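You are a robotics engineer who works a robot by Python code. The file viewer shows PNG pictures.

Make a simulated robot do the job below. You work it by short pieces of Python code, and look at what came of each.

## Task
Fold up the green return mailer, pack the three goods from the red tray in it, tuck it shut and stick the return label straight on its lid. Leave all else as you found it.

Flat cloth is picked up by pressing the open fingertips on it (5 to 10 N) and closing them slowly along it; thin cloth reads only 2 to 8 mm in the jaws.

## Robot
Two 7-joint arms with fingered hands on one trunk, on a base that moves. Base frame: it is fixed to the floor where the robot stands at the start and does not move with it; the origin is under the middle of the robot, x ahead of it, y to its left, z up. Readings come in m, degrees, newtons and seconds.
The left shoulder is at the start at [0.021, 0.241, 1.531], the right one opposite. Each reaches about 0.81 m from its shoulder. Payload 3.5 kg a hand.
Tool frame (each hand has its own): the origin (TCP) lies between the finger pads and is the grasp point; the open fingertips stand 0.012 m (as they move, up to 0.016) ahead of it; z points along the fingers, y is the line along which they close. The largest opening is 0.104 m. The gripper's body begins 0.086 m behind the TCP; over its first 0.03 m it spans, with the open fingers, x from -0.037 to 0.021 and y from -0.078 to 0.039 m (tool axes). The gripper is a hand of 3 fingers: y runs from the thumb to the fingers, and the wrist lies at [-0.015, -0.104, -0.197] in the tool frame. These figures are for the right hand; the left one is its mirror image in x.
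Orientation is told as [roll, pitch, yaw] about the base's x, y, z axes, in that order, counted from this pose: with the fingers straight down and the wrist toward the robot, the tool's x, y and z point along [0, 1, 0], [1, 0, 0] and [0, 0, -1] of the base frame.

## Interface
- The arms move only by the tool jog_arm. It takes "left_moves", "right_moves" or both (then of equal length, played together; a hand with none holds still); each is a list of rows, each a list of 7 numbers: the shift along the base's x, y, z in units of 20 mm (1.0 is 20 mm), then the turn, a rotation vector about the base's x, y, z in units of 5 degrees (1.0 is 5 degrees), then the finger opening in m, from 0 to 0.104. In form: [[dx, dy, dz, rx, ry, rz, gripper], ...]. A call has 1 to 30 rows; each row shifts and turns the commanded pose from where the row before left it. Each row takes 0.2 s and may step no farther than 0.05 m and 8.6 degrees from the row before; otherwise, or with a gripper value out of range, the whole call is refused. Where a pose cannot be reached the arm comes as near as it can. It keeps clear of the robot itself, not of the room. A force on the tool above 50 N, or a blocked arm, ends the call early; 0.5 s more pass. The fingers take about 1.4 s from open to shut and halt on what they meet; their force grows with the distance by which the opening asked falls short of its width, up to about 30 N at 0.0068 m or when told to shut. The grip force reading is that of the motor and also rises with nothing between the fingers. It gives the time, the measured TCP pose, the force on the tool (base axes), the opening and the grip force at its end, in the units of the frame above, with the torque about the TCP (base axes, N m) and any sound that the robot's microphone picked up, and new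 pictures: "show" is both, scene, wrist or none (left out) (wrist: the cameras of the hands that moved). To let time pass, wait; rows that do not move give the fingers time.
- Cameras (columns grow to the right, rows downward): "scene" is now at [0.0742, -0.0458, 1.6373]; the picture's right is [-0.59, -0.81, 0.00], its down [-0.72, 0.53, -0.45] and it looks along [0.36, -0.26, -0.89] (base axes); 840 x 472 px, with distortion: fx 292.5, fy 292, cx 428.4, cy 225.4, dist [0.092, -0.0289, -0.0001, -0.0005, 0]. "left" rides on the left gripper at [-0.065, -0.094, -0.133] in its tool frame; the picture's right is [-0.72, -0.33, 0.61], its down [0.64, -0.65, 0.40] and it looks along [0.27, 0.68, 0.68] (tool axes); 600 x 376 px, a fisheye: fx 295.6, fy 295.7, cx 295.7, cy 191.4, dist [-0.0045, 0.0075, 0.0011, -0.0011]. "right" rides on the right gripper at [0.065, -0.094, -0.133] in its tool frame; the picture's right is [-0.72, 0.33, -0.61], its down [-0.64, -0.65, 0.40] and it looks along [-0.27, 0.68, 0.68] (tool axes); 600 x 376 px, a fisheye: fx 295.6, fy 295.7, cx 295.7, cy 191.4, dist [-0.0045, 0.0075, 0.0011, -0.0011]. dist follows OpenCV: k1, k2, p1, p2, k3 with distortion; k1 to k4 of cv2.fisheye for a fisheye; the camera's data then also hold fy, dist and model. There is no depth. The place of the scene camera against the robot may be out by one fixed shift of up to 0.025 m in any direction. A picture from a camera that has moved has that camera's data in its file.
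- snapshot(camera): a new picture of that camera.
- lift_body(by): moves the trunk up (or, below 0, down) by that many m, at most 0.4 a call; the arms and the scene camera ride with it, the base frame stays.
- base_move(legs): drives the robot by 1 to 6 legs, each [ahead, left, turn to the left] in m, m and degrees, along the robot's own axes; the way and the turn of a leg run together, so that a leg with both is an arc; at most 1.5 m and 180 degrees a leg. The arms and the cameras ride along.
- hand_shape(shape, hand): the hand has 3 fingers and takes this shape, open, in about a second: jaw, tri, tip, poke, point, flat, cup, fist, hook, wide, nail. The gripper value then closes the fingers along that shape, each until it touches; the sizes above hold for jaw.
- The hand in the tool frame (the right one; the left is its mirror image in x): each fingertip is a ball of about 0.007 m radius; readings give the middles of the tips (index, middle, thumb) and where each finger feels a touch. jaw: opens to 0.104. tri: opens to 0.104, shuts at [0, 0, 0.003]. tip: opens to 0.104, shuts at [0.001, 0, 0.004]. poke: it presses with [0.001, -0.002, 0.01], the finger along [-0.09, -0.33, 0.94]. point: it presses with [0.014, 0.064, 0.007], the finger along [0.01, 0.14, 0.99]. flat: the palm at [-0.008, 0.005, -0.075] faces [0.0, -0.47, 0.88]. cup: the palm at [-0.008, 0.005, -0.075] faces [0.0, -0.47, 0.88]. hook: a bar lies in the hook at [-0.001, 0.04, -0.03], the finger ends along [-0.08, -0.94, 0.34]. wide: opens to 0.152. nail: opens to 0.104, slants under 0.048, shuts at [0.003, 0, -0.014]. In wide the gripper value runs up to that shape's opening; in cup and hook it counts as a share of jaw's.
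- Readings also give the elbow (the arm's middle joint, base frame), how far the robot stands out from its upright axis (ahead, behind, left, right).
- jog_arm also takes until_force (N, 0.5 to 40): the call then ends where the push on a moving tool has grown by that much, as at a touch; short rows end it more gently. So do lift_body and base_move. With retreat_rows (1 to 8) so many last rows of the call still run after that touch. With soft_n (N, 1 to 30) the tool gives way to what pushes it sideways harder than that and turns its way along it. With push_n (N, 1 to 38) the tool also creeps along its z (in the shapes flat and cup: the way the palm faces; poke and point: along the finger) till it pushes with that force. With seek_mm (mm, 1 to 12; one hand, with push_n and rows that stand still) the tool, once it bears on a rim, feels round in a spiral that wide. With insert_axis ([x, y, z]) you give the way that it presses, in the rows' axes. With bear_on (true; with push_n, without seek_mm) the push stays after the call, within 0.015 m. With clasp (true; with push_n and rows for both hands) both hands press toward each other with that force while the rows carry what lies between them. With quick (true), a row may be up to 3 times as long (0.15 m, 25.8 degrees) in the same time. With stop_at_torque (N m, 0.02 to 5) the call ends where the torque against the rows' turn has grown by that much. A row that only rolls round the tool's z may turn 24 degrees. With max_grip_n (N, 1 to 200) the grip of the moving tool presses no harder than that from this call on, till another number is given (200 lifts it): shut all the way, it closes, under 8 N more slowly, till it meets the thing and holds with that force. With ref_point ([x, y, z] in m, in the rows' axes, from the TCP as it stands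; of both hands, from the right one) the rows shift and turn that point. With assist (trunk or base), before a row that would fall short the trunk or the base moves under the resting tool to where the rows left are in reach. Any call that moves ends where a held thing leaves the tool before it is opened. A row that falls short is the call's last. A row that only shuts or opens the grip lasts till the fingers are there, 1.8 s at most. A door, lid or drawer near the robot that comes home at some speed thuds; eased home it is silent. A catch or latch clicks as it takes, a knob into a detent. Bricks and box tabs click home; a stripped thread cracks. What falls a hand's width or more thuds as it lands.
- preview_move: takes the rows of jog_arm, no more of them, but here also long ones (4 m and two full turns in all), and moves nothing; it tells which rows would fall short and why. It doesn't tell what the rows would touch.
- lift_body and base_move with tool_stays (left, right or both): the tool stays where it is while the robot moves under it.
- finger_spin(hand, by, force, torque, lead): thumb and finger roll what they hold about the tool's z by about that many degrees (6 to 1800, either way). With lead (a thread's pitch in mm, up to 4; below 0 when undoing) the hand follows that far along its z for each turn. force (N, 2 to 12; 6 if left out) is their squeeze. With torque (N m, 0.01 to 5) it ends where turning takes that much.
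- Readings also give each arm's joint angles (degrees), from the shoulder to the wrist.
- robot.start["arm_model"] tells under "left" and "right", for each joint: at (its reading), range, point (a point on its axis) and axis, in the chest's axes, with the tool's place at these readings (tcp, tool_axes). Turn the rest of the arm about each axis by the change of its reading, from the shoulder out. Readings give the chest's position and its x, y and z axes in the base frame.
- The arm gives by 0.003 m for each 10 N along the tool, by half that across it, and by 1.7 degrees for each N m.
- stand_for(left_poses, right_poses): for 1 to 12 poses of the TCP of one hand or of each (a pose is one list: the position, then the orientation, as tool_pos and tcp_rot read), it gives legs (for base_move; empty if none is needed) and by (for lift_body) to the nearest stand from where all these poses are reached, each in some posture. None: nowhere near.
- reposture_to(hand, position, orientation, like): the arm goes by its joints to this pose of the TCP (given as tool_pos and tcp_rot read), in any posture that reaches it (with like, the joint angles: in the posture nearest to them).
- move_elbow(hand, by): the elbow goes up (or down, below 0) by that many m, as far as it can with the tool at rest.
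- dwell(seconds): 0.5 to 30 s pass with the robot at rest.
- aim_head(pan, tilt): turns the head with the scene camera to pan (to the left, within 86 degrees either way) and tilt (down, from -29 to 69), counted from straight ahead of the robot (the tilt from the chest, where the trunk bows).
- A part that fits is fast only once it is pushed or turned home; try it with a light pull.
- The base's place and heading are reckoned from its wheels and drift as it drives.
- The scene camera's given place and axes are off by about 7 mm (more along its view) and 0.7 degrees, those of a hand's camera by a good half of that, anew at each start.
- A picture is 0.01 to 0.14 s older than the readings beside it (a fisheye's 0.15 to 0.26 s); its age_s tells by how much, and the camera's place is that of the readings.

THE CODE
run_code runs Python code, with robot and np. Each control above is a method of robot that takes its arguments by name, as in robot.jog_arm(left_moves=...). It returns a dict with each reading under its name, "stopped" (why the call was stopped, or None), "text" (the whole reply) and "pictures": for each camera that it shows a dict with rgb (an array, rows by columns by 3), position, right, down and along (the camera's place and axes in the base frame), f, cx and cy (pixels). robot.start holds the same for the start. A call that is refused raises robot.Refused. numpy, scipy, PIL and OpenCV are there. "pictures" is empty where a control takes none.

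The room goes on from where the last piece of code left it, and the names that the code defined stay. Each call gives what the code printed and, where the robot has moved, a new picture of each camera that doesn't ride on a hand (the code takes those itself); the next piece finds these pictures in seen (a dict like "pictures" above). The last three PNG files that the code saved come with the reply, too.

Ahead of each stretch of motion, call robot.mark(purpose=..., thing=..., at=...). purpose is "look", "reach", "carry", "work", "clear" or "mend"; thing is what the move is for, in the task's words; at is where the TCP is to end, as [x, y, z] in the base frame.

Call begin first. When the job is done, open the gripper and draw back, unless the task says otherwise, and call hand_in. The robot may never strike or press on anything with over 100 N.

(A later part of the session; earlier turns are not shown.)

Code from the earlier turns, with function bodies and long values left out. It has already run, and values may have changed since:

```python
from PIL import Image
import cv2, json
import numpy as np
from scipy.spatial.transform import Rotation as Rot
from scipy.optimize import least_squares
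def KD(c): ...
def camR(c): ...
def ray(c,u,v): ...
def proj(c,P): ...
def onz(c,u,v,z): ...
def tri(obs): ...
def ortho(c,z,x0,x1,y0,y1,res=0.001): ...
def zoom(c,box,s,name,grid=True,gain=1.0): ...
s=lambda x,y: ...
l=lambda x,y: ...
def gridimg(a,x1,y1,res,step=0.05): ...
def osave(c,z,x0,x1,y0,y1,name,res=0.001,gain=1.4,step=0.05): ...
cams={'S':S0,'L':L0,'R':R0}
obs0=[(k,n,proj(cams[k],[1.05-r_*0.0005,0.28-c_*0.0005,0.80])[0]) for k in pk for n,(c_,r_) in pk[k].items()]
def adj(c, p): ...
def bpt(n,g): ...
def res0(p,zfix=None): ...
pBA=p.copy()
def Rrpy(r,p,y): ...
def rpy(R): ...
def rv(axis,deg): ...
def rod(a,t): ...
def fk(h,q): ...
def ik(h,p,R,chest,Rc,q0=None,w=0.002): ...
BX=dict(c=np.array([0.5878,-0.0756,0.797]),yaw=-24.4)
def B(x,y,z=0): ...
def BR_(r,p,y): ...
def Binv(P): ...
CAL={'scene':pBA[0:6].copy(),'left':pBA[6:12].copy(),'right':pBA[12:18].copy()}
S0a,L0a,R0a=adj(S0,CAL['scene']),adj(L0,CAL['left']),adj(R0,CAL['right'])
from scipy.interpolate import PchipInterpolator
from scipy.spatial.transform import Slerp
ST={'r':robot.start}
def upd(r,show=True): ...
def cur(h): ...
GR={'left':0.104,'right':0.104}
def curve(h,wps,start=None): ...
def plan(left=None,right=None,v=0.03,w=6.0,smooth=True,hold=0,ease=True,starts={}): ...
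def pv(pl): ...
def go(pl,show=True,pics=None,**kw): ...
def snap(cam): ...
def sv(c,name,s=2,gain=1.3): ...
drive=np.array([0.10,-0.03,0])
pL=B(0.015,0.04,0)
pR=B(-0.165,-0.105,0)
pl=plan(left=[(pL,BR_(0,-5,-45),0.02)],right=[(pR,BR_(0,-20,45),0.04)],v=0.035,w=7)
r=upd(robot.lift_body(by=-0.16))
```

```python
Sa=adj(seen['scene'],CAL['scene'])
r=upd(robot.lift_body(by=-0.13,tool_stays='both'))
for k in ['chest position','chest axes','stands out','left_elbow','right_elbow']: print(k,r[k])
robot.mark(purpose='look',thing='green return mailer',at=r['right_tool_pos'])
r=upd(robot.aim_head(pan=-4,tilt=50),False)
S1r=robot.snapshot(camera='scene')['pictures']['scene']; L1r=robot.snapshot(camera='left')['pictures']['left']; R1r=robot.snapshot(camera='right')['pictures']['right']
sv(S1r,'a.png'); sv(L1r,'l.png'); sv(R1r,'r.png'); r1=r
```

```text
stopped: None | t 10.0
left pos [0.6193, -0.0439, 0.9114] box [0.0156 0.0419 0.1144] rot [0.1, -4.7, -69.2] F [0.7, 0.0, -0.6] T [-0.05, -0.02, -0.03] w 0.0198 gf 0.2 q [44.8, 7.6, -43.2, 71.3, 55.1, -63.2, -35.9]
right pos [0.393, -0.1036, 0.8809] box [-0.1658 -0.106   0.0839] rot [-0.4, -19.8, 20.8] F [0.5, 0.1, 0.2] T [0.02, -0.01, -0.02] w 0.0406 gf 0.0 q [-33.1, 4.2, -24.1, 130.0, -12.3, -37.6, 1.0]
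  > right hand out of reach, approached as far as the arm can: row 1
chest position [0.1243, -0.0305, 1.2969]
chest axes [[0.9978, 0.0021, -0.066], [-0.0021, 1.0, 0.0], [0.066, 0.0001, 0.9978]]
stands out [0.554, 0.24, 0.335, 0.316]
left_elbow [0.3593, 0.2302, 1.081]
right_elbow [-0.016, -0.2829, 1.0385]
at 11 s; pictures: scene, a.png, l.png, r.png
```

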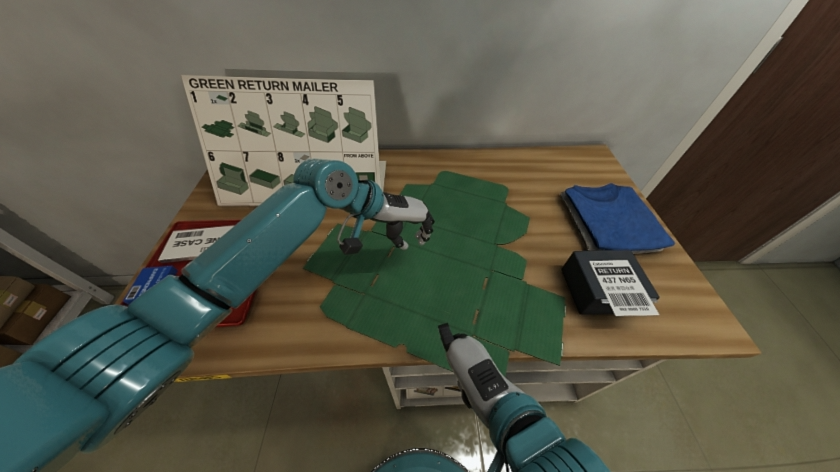

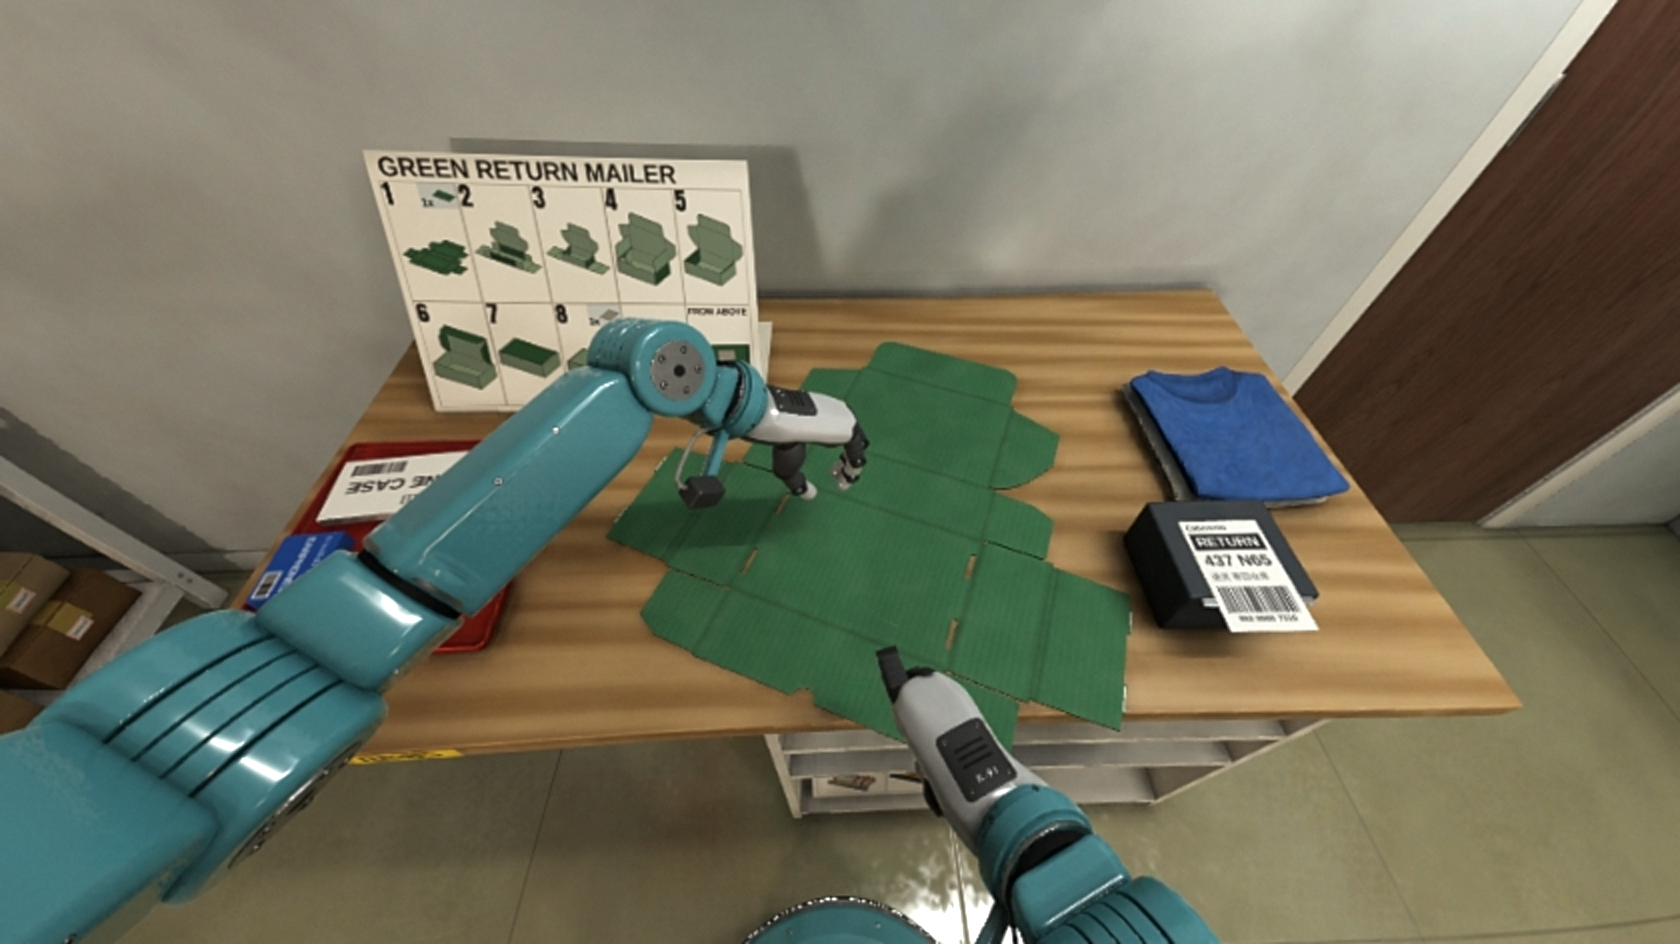

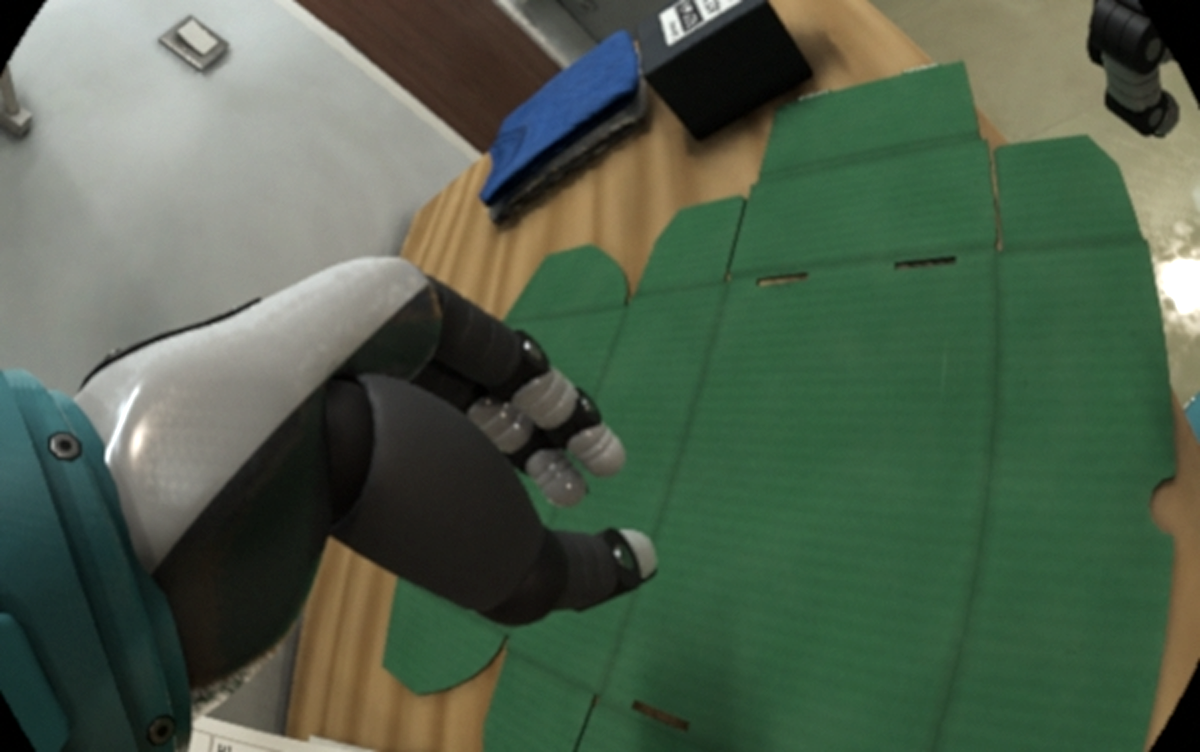

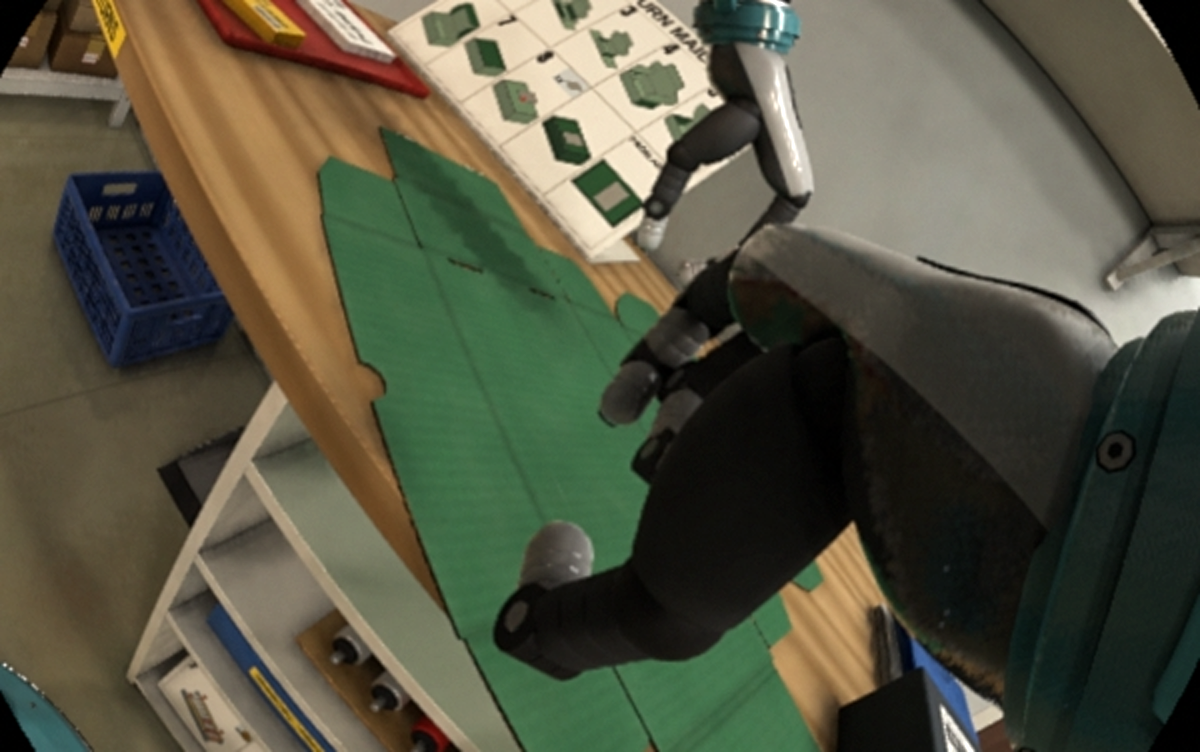

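```python
def bortho(c,z,x0,x1,y0,y1,name,res=0.0005,gain=1.8,step=0.05):
    xs=np.arange(x1,x0,-res); ys=np.arange(y1,y0,-res)
    Y,X=np.meshgrid(ys,xs); P=np.stack([X.ravel(),Y.ravel(),np.full(X.size,z)],1)@rv([0,0,1],BX['yaw']).T+BX['c']
    uv=proj(c,P).reshape(X.shape+(2,)).astype(np.float32)
    a=np.clip(cv2.remap(c['rgb'],uv[...,0],uv[...,1],cv2.INTER_CUBIC)*float(gain),0,255).astype(np.uint8)
    Image.fromarray(gridimg(a,x1,y1,res,step)).save(name)
S1,L1,R1=adj(S1r,CAL['scene']),adj(L1r,CAL['left']),adj(R1r,CAL['right'])
bortho(S1,0,-0.2,0.42,-0.32,0.32,'a.png'); bortho(L1,0,-0.2,0.42,-0.32,0.32,'l.png'); bortho(R1,0,-0.2,0.42,-0.32,0.32,'r.png')
```

```text
at 11 s; pictures: a.png, l.png, r.png
```

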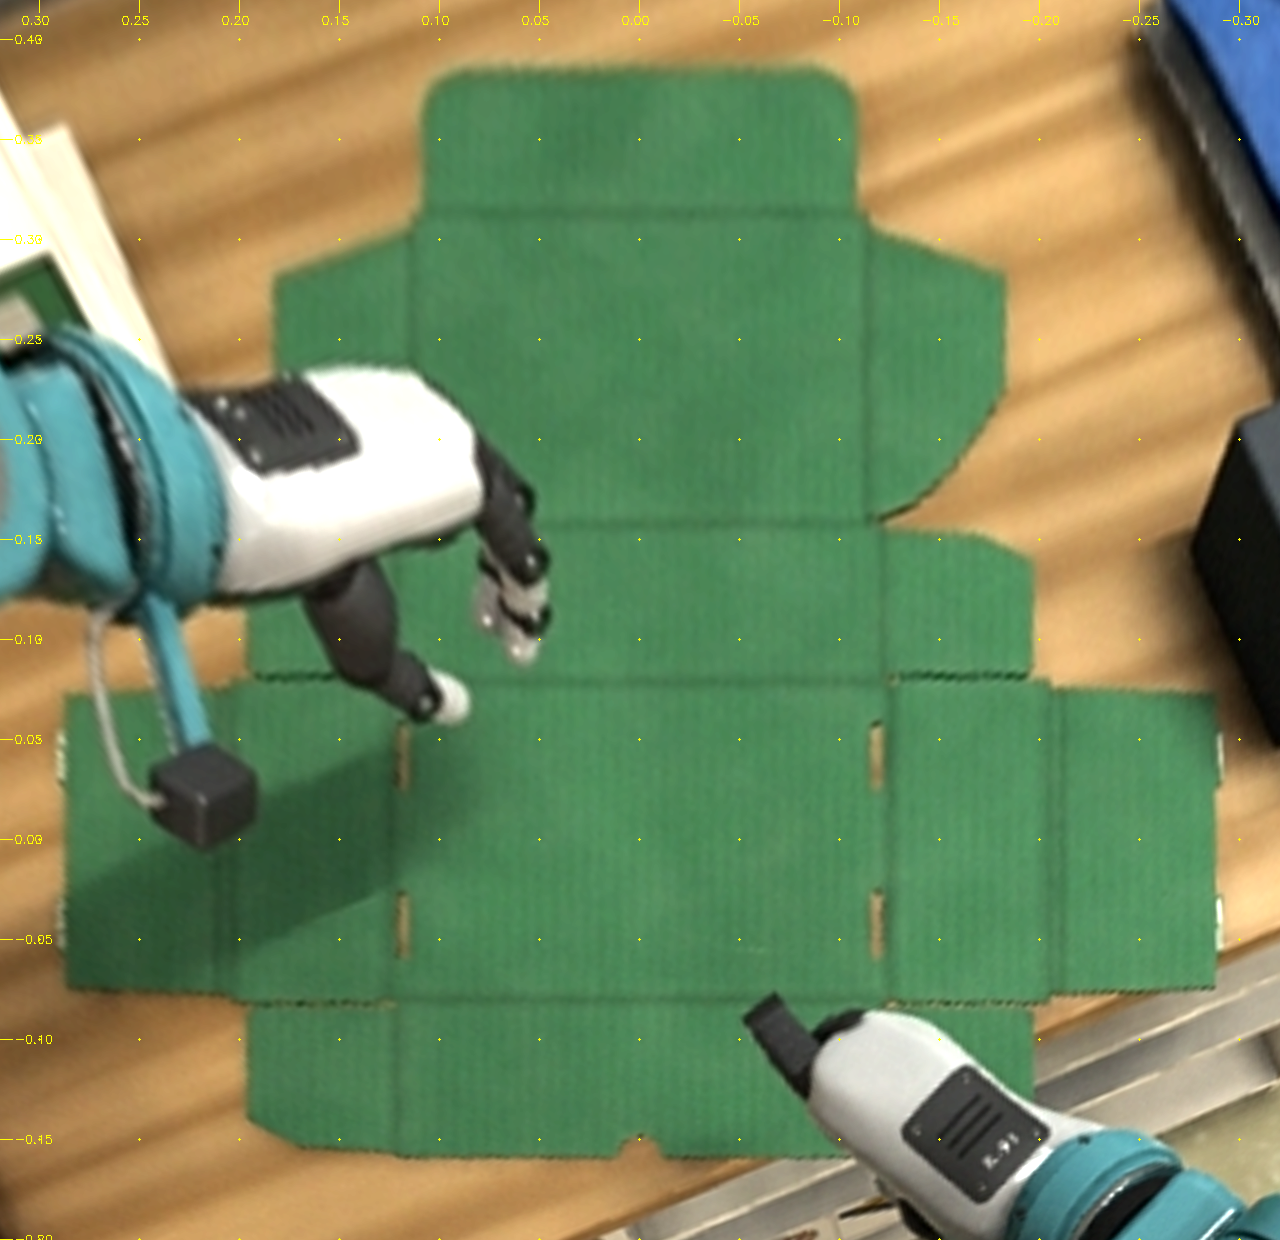

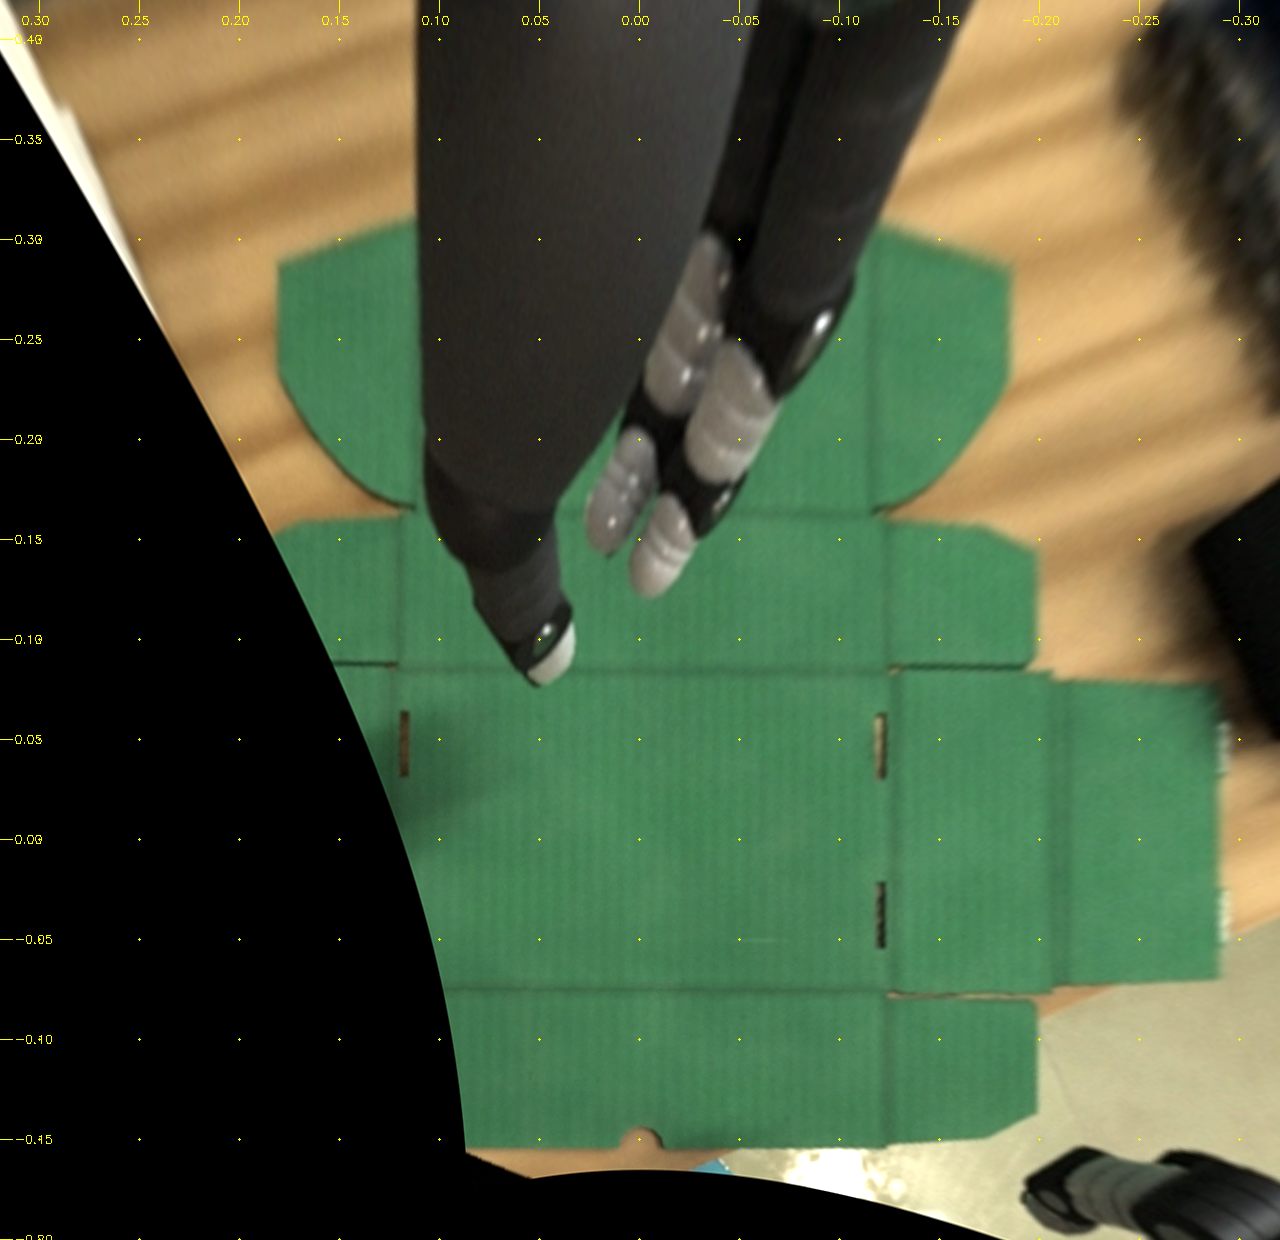

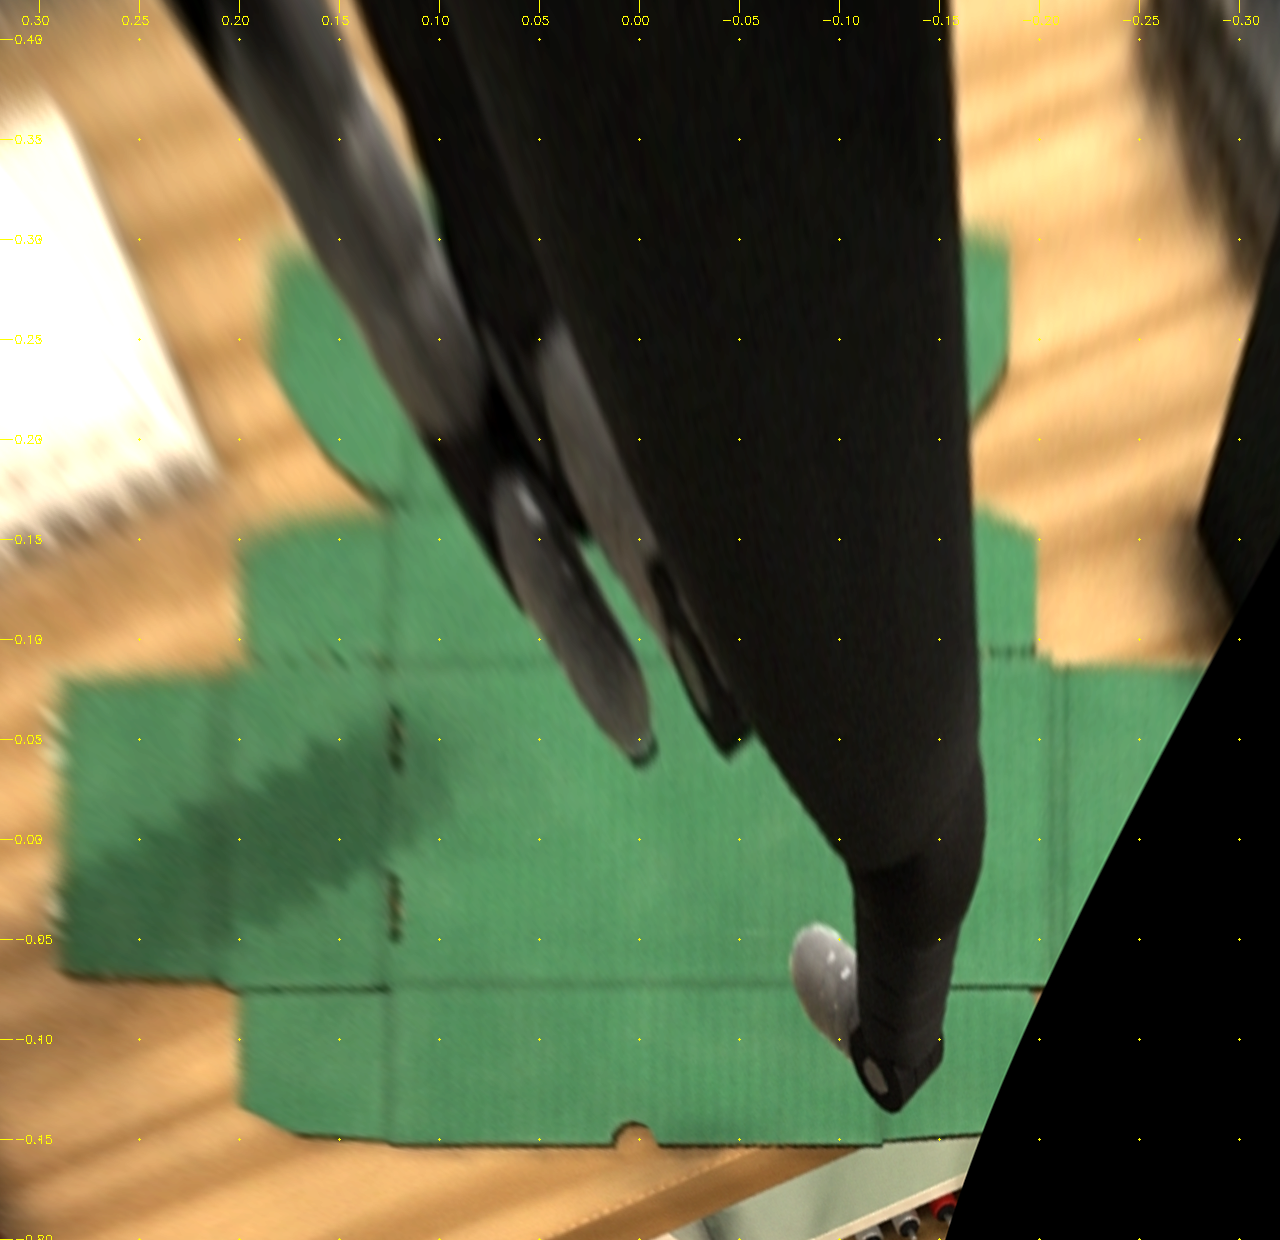

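```python
def toolcam(c,r,h):
    p=np.array(r[h+'_tool_pos']); R=Rrpy(*r[h+'_tcp_rot']); d=dict(c)
    d['position']=R.T@(np.array(c['position'])-p)
    for k in ('right','down','along'): d[k]=R.T@np.array(c[k])
    return d
def onx(c,u,v,x):
    d=ray(c,u,v); p=np.array(c['position']); return p+d*(x-p[0])/d[0]
tc=toolcam(R1,r1,'right')
print('tips px',proj(tc,r1['right_fingertips']))
for n,(u,v) in dict(thumbIP=(530,628),thumbTipEnd=(562,522),thumbMP=(670,600),idxTipEnd=(608,424),idxDIP=(655,362),idxPIP=(712,300)).items(): print(n,onx(tc,u/2,v/2,0.001))
zoom(R1,(230,120,400,350),5,'r.png',gain=2.0)
robot.mark(purpose='reach',thing='green return mailer',at=B(0.02,0.04,0.012).tolist())
r=go(plan(left=[(B(0.02,0.04,0.03),BR_(0,0,-45))],v=0.03),False)
r=go(plan(left=[(B(0.02,0.04,-0.002),BR_(0,0,-45))],v=0.003,ease=False),until_force=4)
print(r['left_fingertips'])
```

```text
tips px [[312.739  207.9089]
 [355.8514 240.0699]
 [282.9024 282.3074]]
thumbIP [ 0.001  -0.0442 -0.0109]
thumbTipEnd [ 0.001  -0.0099 -0.0034]
thumbMP [ 0.001  -0.0433 -0.0566]
idxTipEnd [ 0.001   0.0277 -0.0052]
idxDIP [ 0.001   0.0491 -0.0188]
idxPIP [ 0.001   0.067  -0.0395]
stopped: stopped in row 6 (left hand): the force on the tool changed by as much as was asked; the commanded pose now lies on the row's line, as far along as the tool got | t 14.3
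left pos [0.6219, -0.0482, 0.8159] box [0.0197 0.039  0.0189] rot [-0.1, -0.2, -69.5] F [0.2, 0.2, 0.4] T [0.02, 0.02, -0.04] w 0.0201 gf 0.1 q [46.1, -1.2, -44.8, 44.9, 56.4, -52.5, -50.3]
right pos [0.3943, -0.1046, 0.8803] box [-0.1642 -0.1063  0.0833] rot [-0.3, -19.8, 20.8] F [0.5, 0.4, -0.1] T [-0.01, -0.01, 0.02] w 0.0406 gf 0.0 q [-33.0, 4.2, -24.1, 129.9, -12.2, -37.5, 1.0]
  > left_touch: [-, -, [-0.0045, -0.0209, 0.0125]]
  > left joints allow a turn about the tool's z of: [10.0, -70.0]
  > stopped in row 6 (left hand): the force on the tool changed by as much as was asked; the commanded pose now lies on the row's line, as far along as the tool got
[[-0.0059, 0.017, 0.0037], [0.0112, 0.0169, 0.0029], [-0.0001, -0.0181, 0.0026]]
at 14 s; pictures: scene, r.png
```

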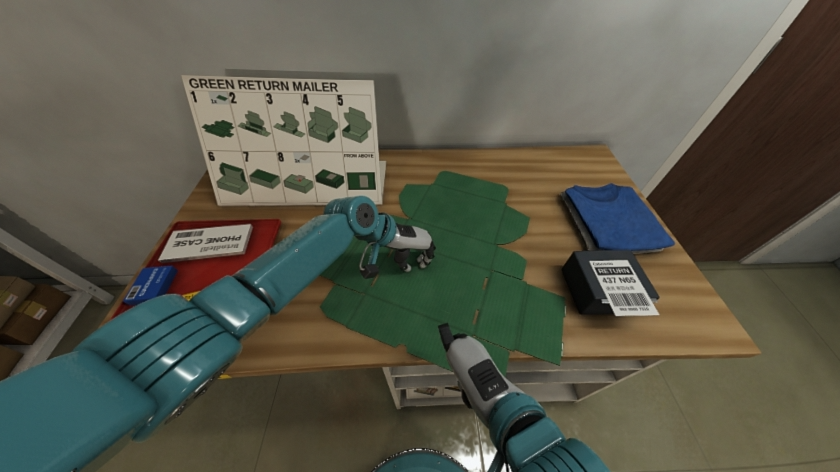

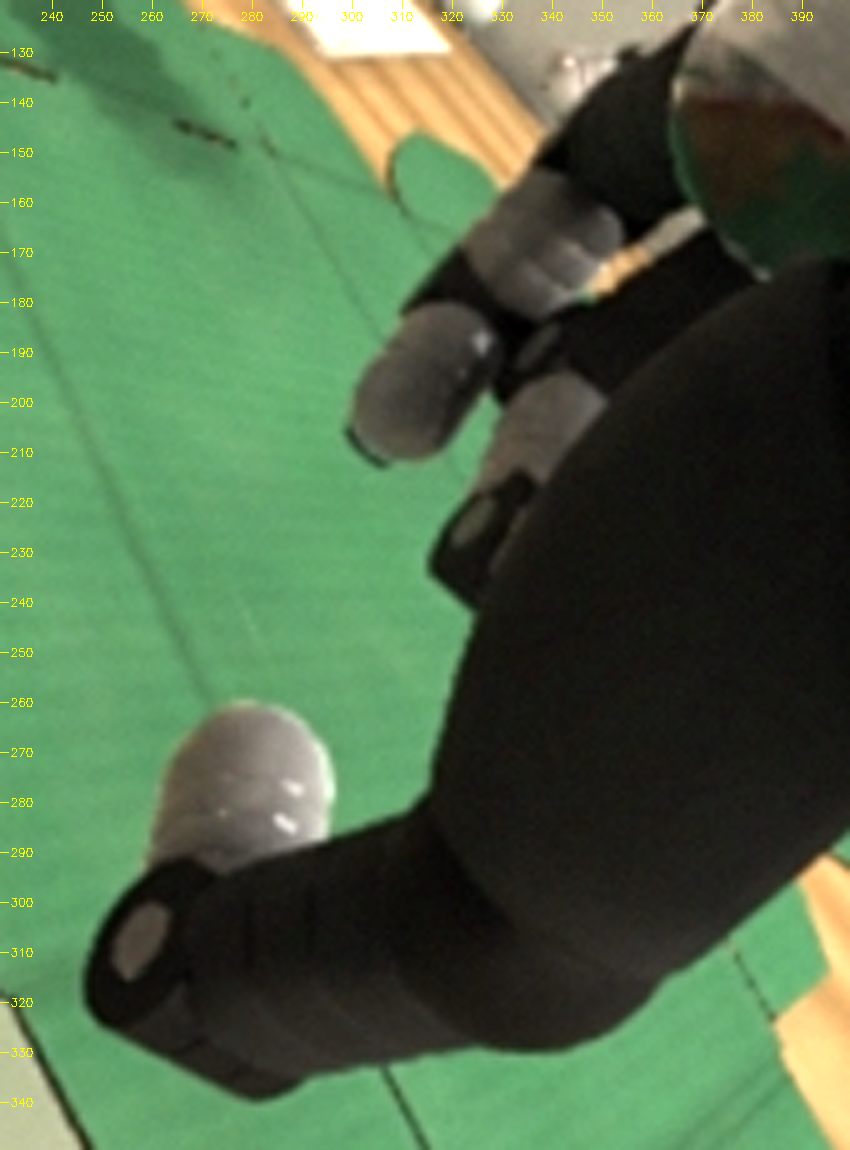

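```python
pk1={'S':dict(FR=(890,1001),BR=(889,680),BL=(393,680),FL=(394,1000),sfR=(877,925),sbR=(876,756),sfL=(402,926),sbL=(402,758),ifR=(1216,990),ibR=(1215,692),ifL=(66,989),ibL=(66,694),ftR=(1004,274),ftL=(274,274),lhR=(877,521),ebR=(1033,557),efL=(247,1122)),
'L':dict(FR=(893,994),BR=(893,671),sfR=(881,916),sbR=(881,746),sbL=(404,744),ifR=(1221,981),ibR=(1219,685),ftR=(1011,266),ftL=(278,263),lhR=(878,512),ebR=(1038,550),efR=(1039,1113)),
'R':dict(FL=(388,988),sfL=(396,908),sbL=(397,739),ifL=(60,974),ibL=(57,680),efL=(239,1107),ebL=(241,543),ebR=(1036,530))}
c1={'S':S1,'L':L1,'R':R1}; c1r={'S':S1r,'L':L1r,'R':R1r}
obs1=[(k,n,proj(c1[k],B(0.42-r_*0.0005,0.32-c_*0.0005,0))[0]) for k in pk1 for n,(c_,r_) in pk1[k].items()]
def adj2(c,p,sh=np.zeros(3)):
    d=adj(c,p); d['position']=d['position']+sh; return d
def res1(p):
    o=[]; x,y,z,th=p[18:22]
    for obs,cm,(dx,dy,dt) in ((obs0,cams,p[34:37]),(obs1,c1r,(0,0,0))):
        cs={k:adj2(cm[k],p[6*i:6*i+6],p[37:40] if k=='S' else np.zeros(3)) for i,k in enumerate('SLR')}
        t=th+dt; R2=np.array([[np.cos(t),-np.sin(t)],[np.sin(t),np.cos(t)]])
        for k,n,uv in obs:
            q=R2@bpt(n,p[22:34])+[x+dx,y+dy]; o+=list((proj(cs[k],[q[0],q[1],z])[0]-uv)/0.6)
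    o+=list(p[0:3]/0.01)+list(p[3:6]/np.radians(0.6))+list(p[37:40]/0.012)
    for i in (6,12): o+=list(p[i:i+3]/0.003)+list(p[i+3:i+6]/np.radians(0.35))
    o+=[(z-0.8033)/0.0007,p[34]/0.004,p[35]/0.004,p[36]/0.005]
    return np.array(o)
so=least_squares(res1,np.r_[pBA,np.zeros(6)],x_scale=0.01,loss='soft_l1'); p=so.x; sd=np.sqrt(np.diag(np.linalg.inv(so.jac.T@so.jac)))
print(so.cost,len(so.fun))
for i,k in enumerate('SLR'): print(k,p[6*i:6*i+3],np.degrees(p[6*i+3:6*i+6]),sd[6*i:6*i+3])
print(p[18:21],np.degrees(p[21]),sd[18:22]); print(p[22:34]); print('odo',p[34:37],'shift',p[37:40])
pB2=p.copy()
CAL={'scene':p[0:6].copy(),'left':p[6:12].copy(),'right':p[12:18].copy()}; SH={'scene':p[37:40].copy(),'left':np.zeros(3),'right':np.zeros(3)}
def cal(c,cam): return adj2(c,CAL[cam],SH[cam])
def snap(cam): return cal(robot.snapshot(camera=cam)['pictures'][cam],cam)
BX['c']=np.array([p[18],p[19],0.8033]); BX['yaw']=float(np.degrees(p[21]))
robot.mark(purpose='work',thing='green return mailer',at=cur('left')[0].tolist())
r=upd(robot.jog_arm(left_moves=[[0,0,0,0,0,0,0.02]]*2,push_n=12,bear_on=True))
S2=snap('scene'); bortho(S2,0,-0.2,0.42,-0.32,0.32,'a.png')
R2=snap('right'); bortho(R2,0,-0.22,0.0,-0.25,0.1,'r.png',res=0.0003,step=0.02)
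```

```text
30.857939782098832 207
S [0.0089 0.003  0.0311] [-0.0928  0.5366 -0.6976] [0.006  0.0073 0.011 ]
L [ 0.0024 -0.0008 -0.0018] [ 0.3011  0.033  -0.0766] [0.0016 0.0014 0.0013]
R [0.0011 0.0011 0.0037] [-0.1314  0.4362  0.2471] [0.0016 0.0012 0.0014]
[ 0.5849 -0.0784  0.8034] -24.56393524764749 [0.0013 0.0013 0.0007 0.0048]
[0.0788 0.1215 0.0411 0.1154 0.0713 0.28   0.2751 0.178  0.1545 0.1148
 0.1364 0.1916]
odo [-0.002  -0.0025 -0.0002] shift [ 0.0042  0.001  -0.0135]
stopped: None | t 15.2
left pos [0.624, -0.0476, 0.815] box [0.0228 0.0442 0.0117] rot [-0.1, -0.1, -69.5] F [-0.6, 1.9, 14.4] T [0.22, 0.12, 0.03] w 0.0209 gf 0.0 q [46.5, -1.7, -44.7, 43.6, 56.6, -52.3, -50.8]
right pos [0.394, -0.1027, 0.8809] box [-0.1635 -0.1015  0.0776] rot [-0.4, -19.8, 20.8] F [-0.4, 1.0, 0.7] T [0.02, 0.01, 0.0] w 0.0406 gf 0.1 q [-33.0, 4.2, -24.1, 129.8, -12.2, -37.4, 1.1]
  > left_mean force: [-1.14, 1.5, 10.64]
  > left_still pressing with: 12
  > left_touch: [[-0.0098, 0.0181, 0.0123], -, [-0.0034, -0.0217, 0.0125]]
  > right_mean force: [0.06, -0.18, 0.13]
  > left joints allow a turn about the tool's z of: [10.0, -70.0]
at 15 s; pictures: scene, a.png, r.png
```

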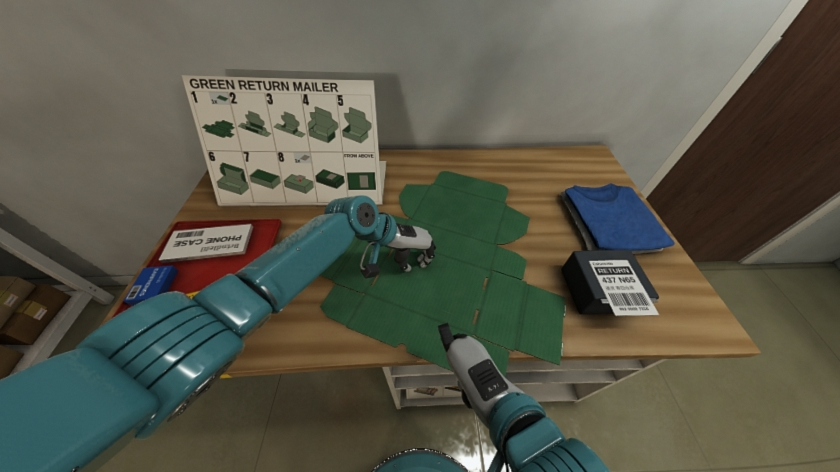

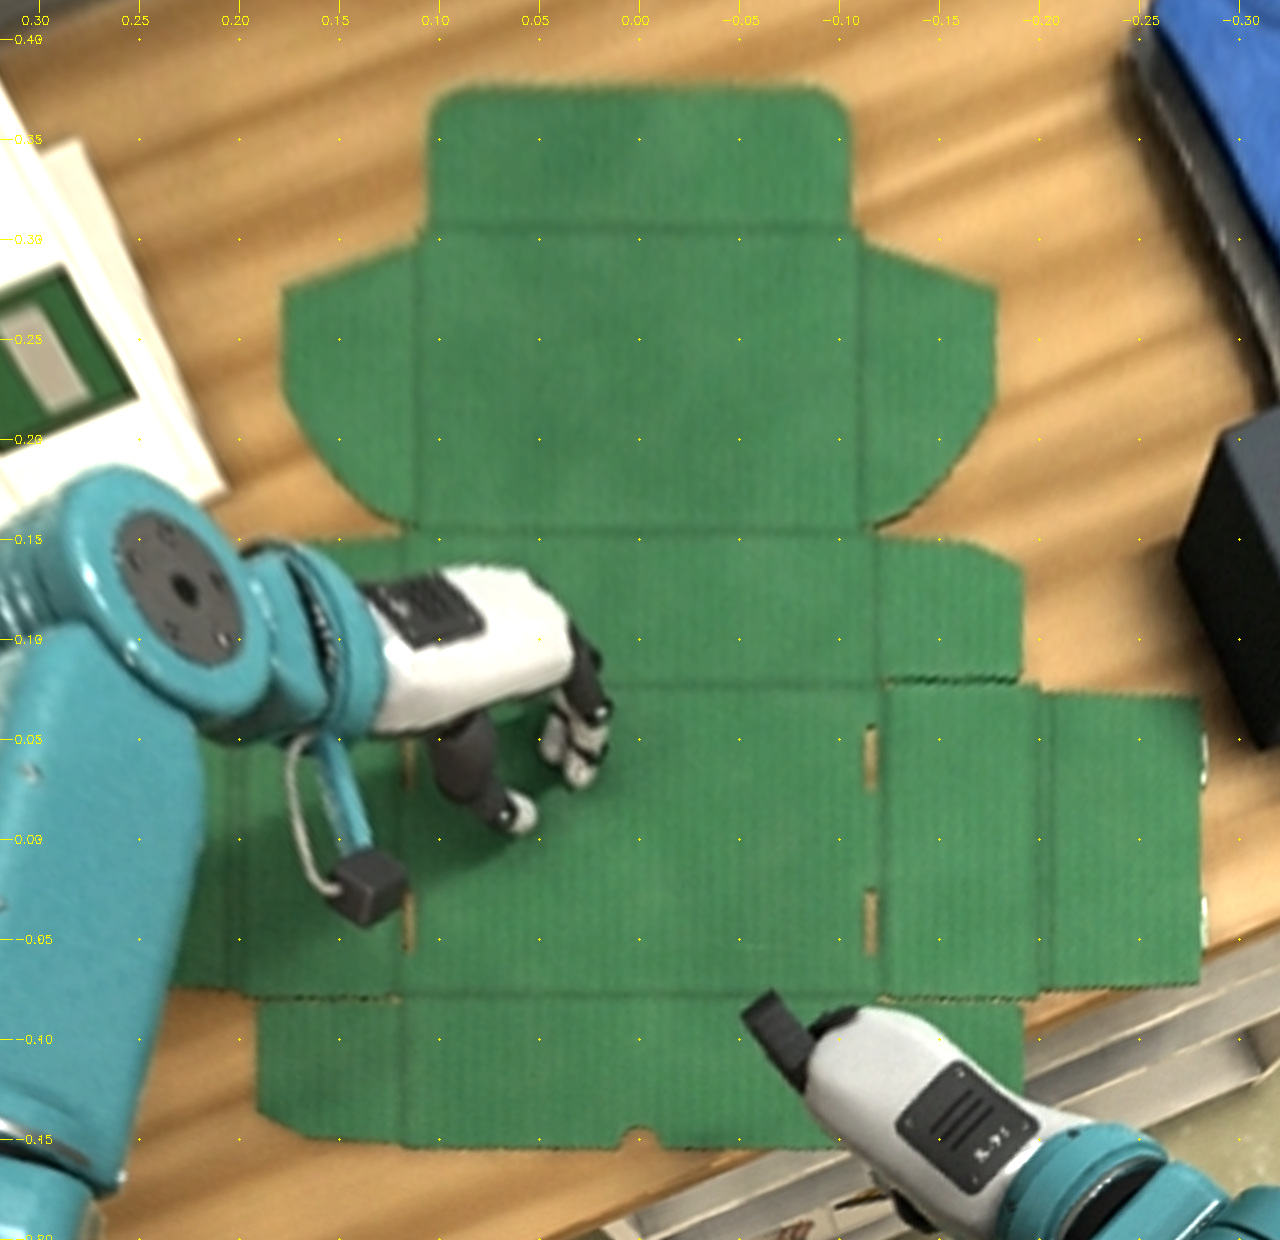

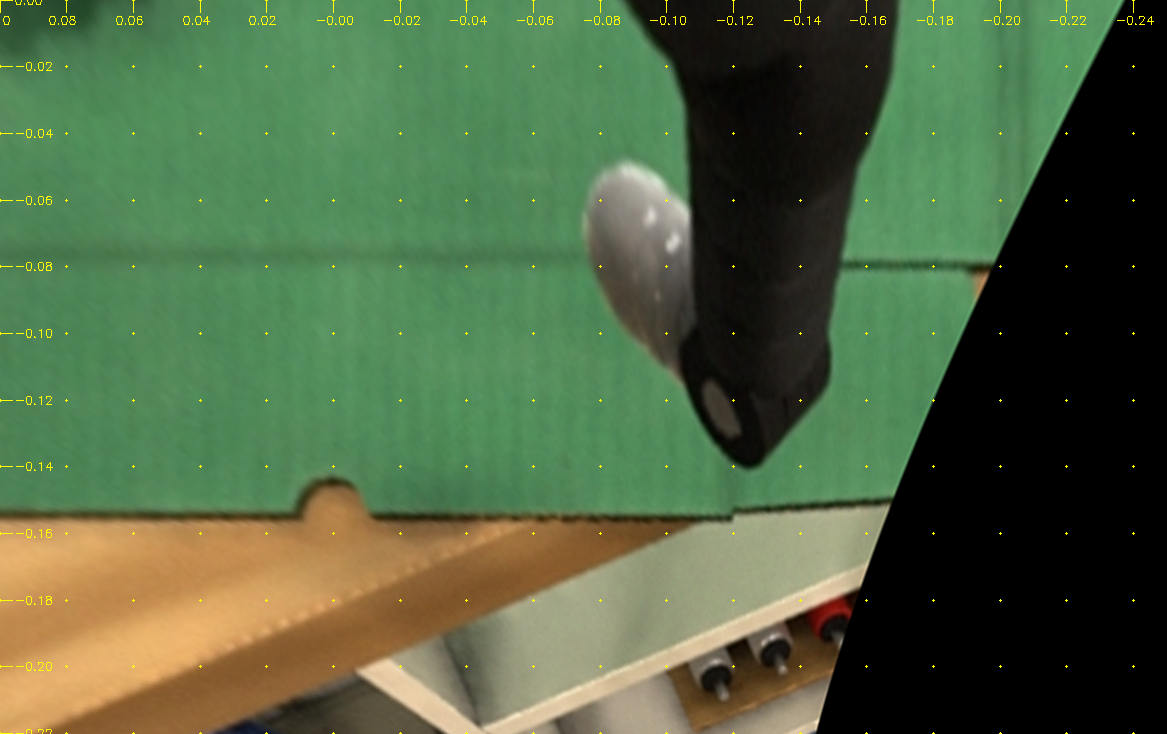

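```python
TH=np.array([0.0014,-0.0269,-0.0157])
def at(pt,R,off=TH): return np.array(pt)-R@off
def front_pt(th,r,y,o=0.009):
    t=np.radians(th); return B(-0.079-r*np.cos(t)-o*np.sin(t),y,-0.001+r*np.sin(t)-o*np.cos(t))
for yaw,pit in [(25,-30),(35,-30),(45,-30)]:
    Rf=BR_(0,pit,yaw)
    wp=[(at(B(-0.178,-0.118,0.02),Rf),Rf),(at(B(-0.172,-0.118,-0.010),Rf),Rf),(at(B(-0.148,-0.110,-0.012),Rf),Rf)]
    wp+=[(at(front_pt(t,r_,y),Rf),Rf) for t,r_,y in [(12,0.068,-0.108),(30,0.063,-0.10),(55,0.057,-0.092),(85,0.055,-0.09),(115,0.055,-0.09)]]
    print(yaw,pit); pv(plan(right=wp,v=0.02))
```

```text
25 -30
14 rows: every row is in reach
right fingertips at the last pose, as now bent (base frame): [[0.537, -0.135, 0.881], [0.494, -0.145, 0.894], [0.49, -0.135, 0.855]]
35 -30
13 rows: every row is in reach
right fingertips at the last pose, as now bent (base frame): [[0.537, -0.127, 0.881], [0.496, -0.145, 0.894], [0.49, -0.135, 0.855]]
45 -30
13 rows: every row is in reach
right fingertips at the last pose, as now bent (base frame): [[0.535, -0.119, 0.881], [0.498, -0.143, 0.894], [0.49, -0.135, 0.855]]
at 15 s; pictures: scene
```

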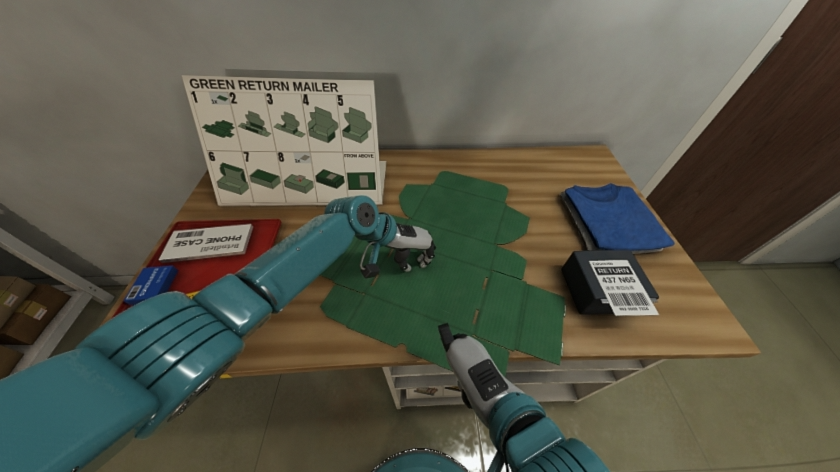

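```python
Rf=BR_(0,-32,30)
wp=[(at(B(-0.178,-0.120,0.02),Rf),Rf),(at(B(-0.172,-0.119,-0.010),Rf),Rf),(at(B(-0.149,-0.111,-0.012),Rf),Rf)]
robot.mark(purpose='reach',thing='front wall of the mailer',at=wp[-1][0].tolist())
r=go(plan(right=wp,v=[0.02,0.012,0.008]))
print('target',wp[-1][0])
sv(snap('right'),'r.png',gain=1.6); sv(snap('left'),'l.png',gain=1.6)
```

```text
stopped: None | t 18.5
left pos [0.6225, -0.0476, 0.8145] box [0.0214 0.0436 0.0112] rot [-0.1, -0.1, -69.4] F [-3.5, 1.4, 12.5] T [0.13, 0.14, 0.02] w 0.021 gf 0.0 q [46.4, -1.6, -44.7, 43.8, 56.5, -52.3, -50.7]
right pos [0.4348, -0.1177, 0.7914] box [-0.1201 -0.0982 -0.0119] rot [0.3, -31.9, 5.2] F [0.2, -0.5, 0.0] T [0.0, 0.02, 0.02] w 0.0406 gf 0.0 q [-16.0, 16.5, -42.9, 98.8, -78.8, -38.5, 90.7]
  > left_still pressing with: 12
  > left_touch: [[-0.01, 0.017, 0.0125], -, [-0.0041, -0.0209, 0.0117]]
  > right joints allow a turn about the tool's z of: [40.0, -140.0]
target [ 0.4343 -0.1158  0.7922]
at 19 s; pictures: scene, r.png, l.png
```

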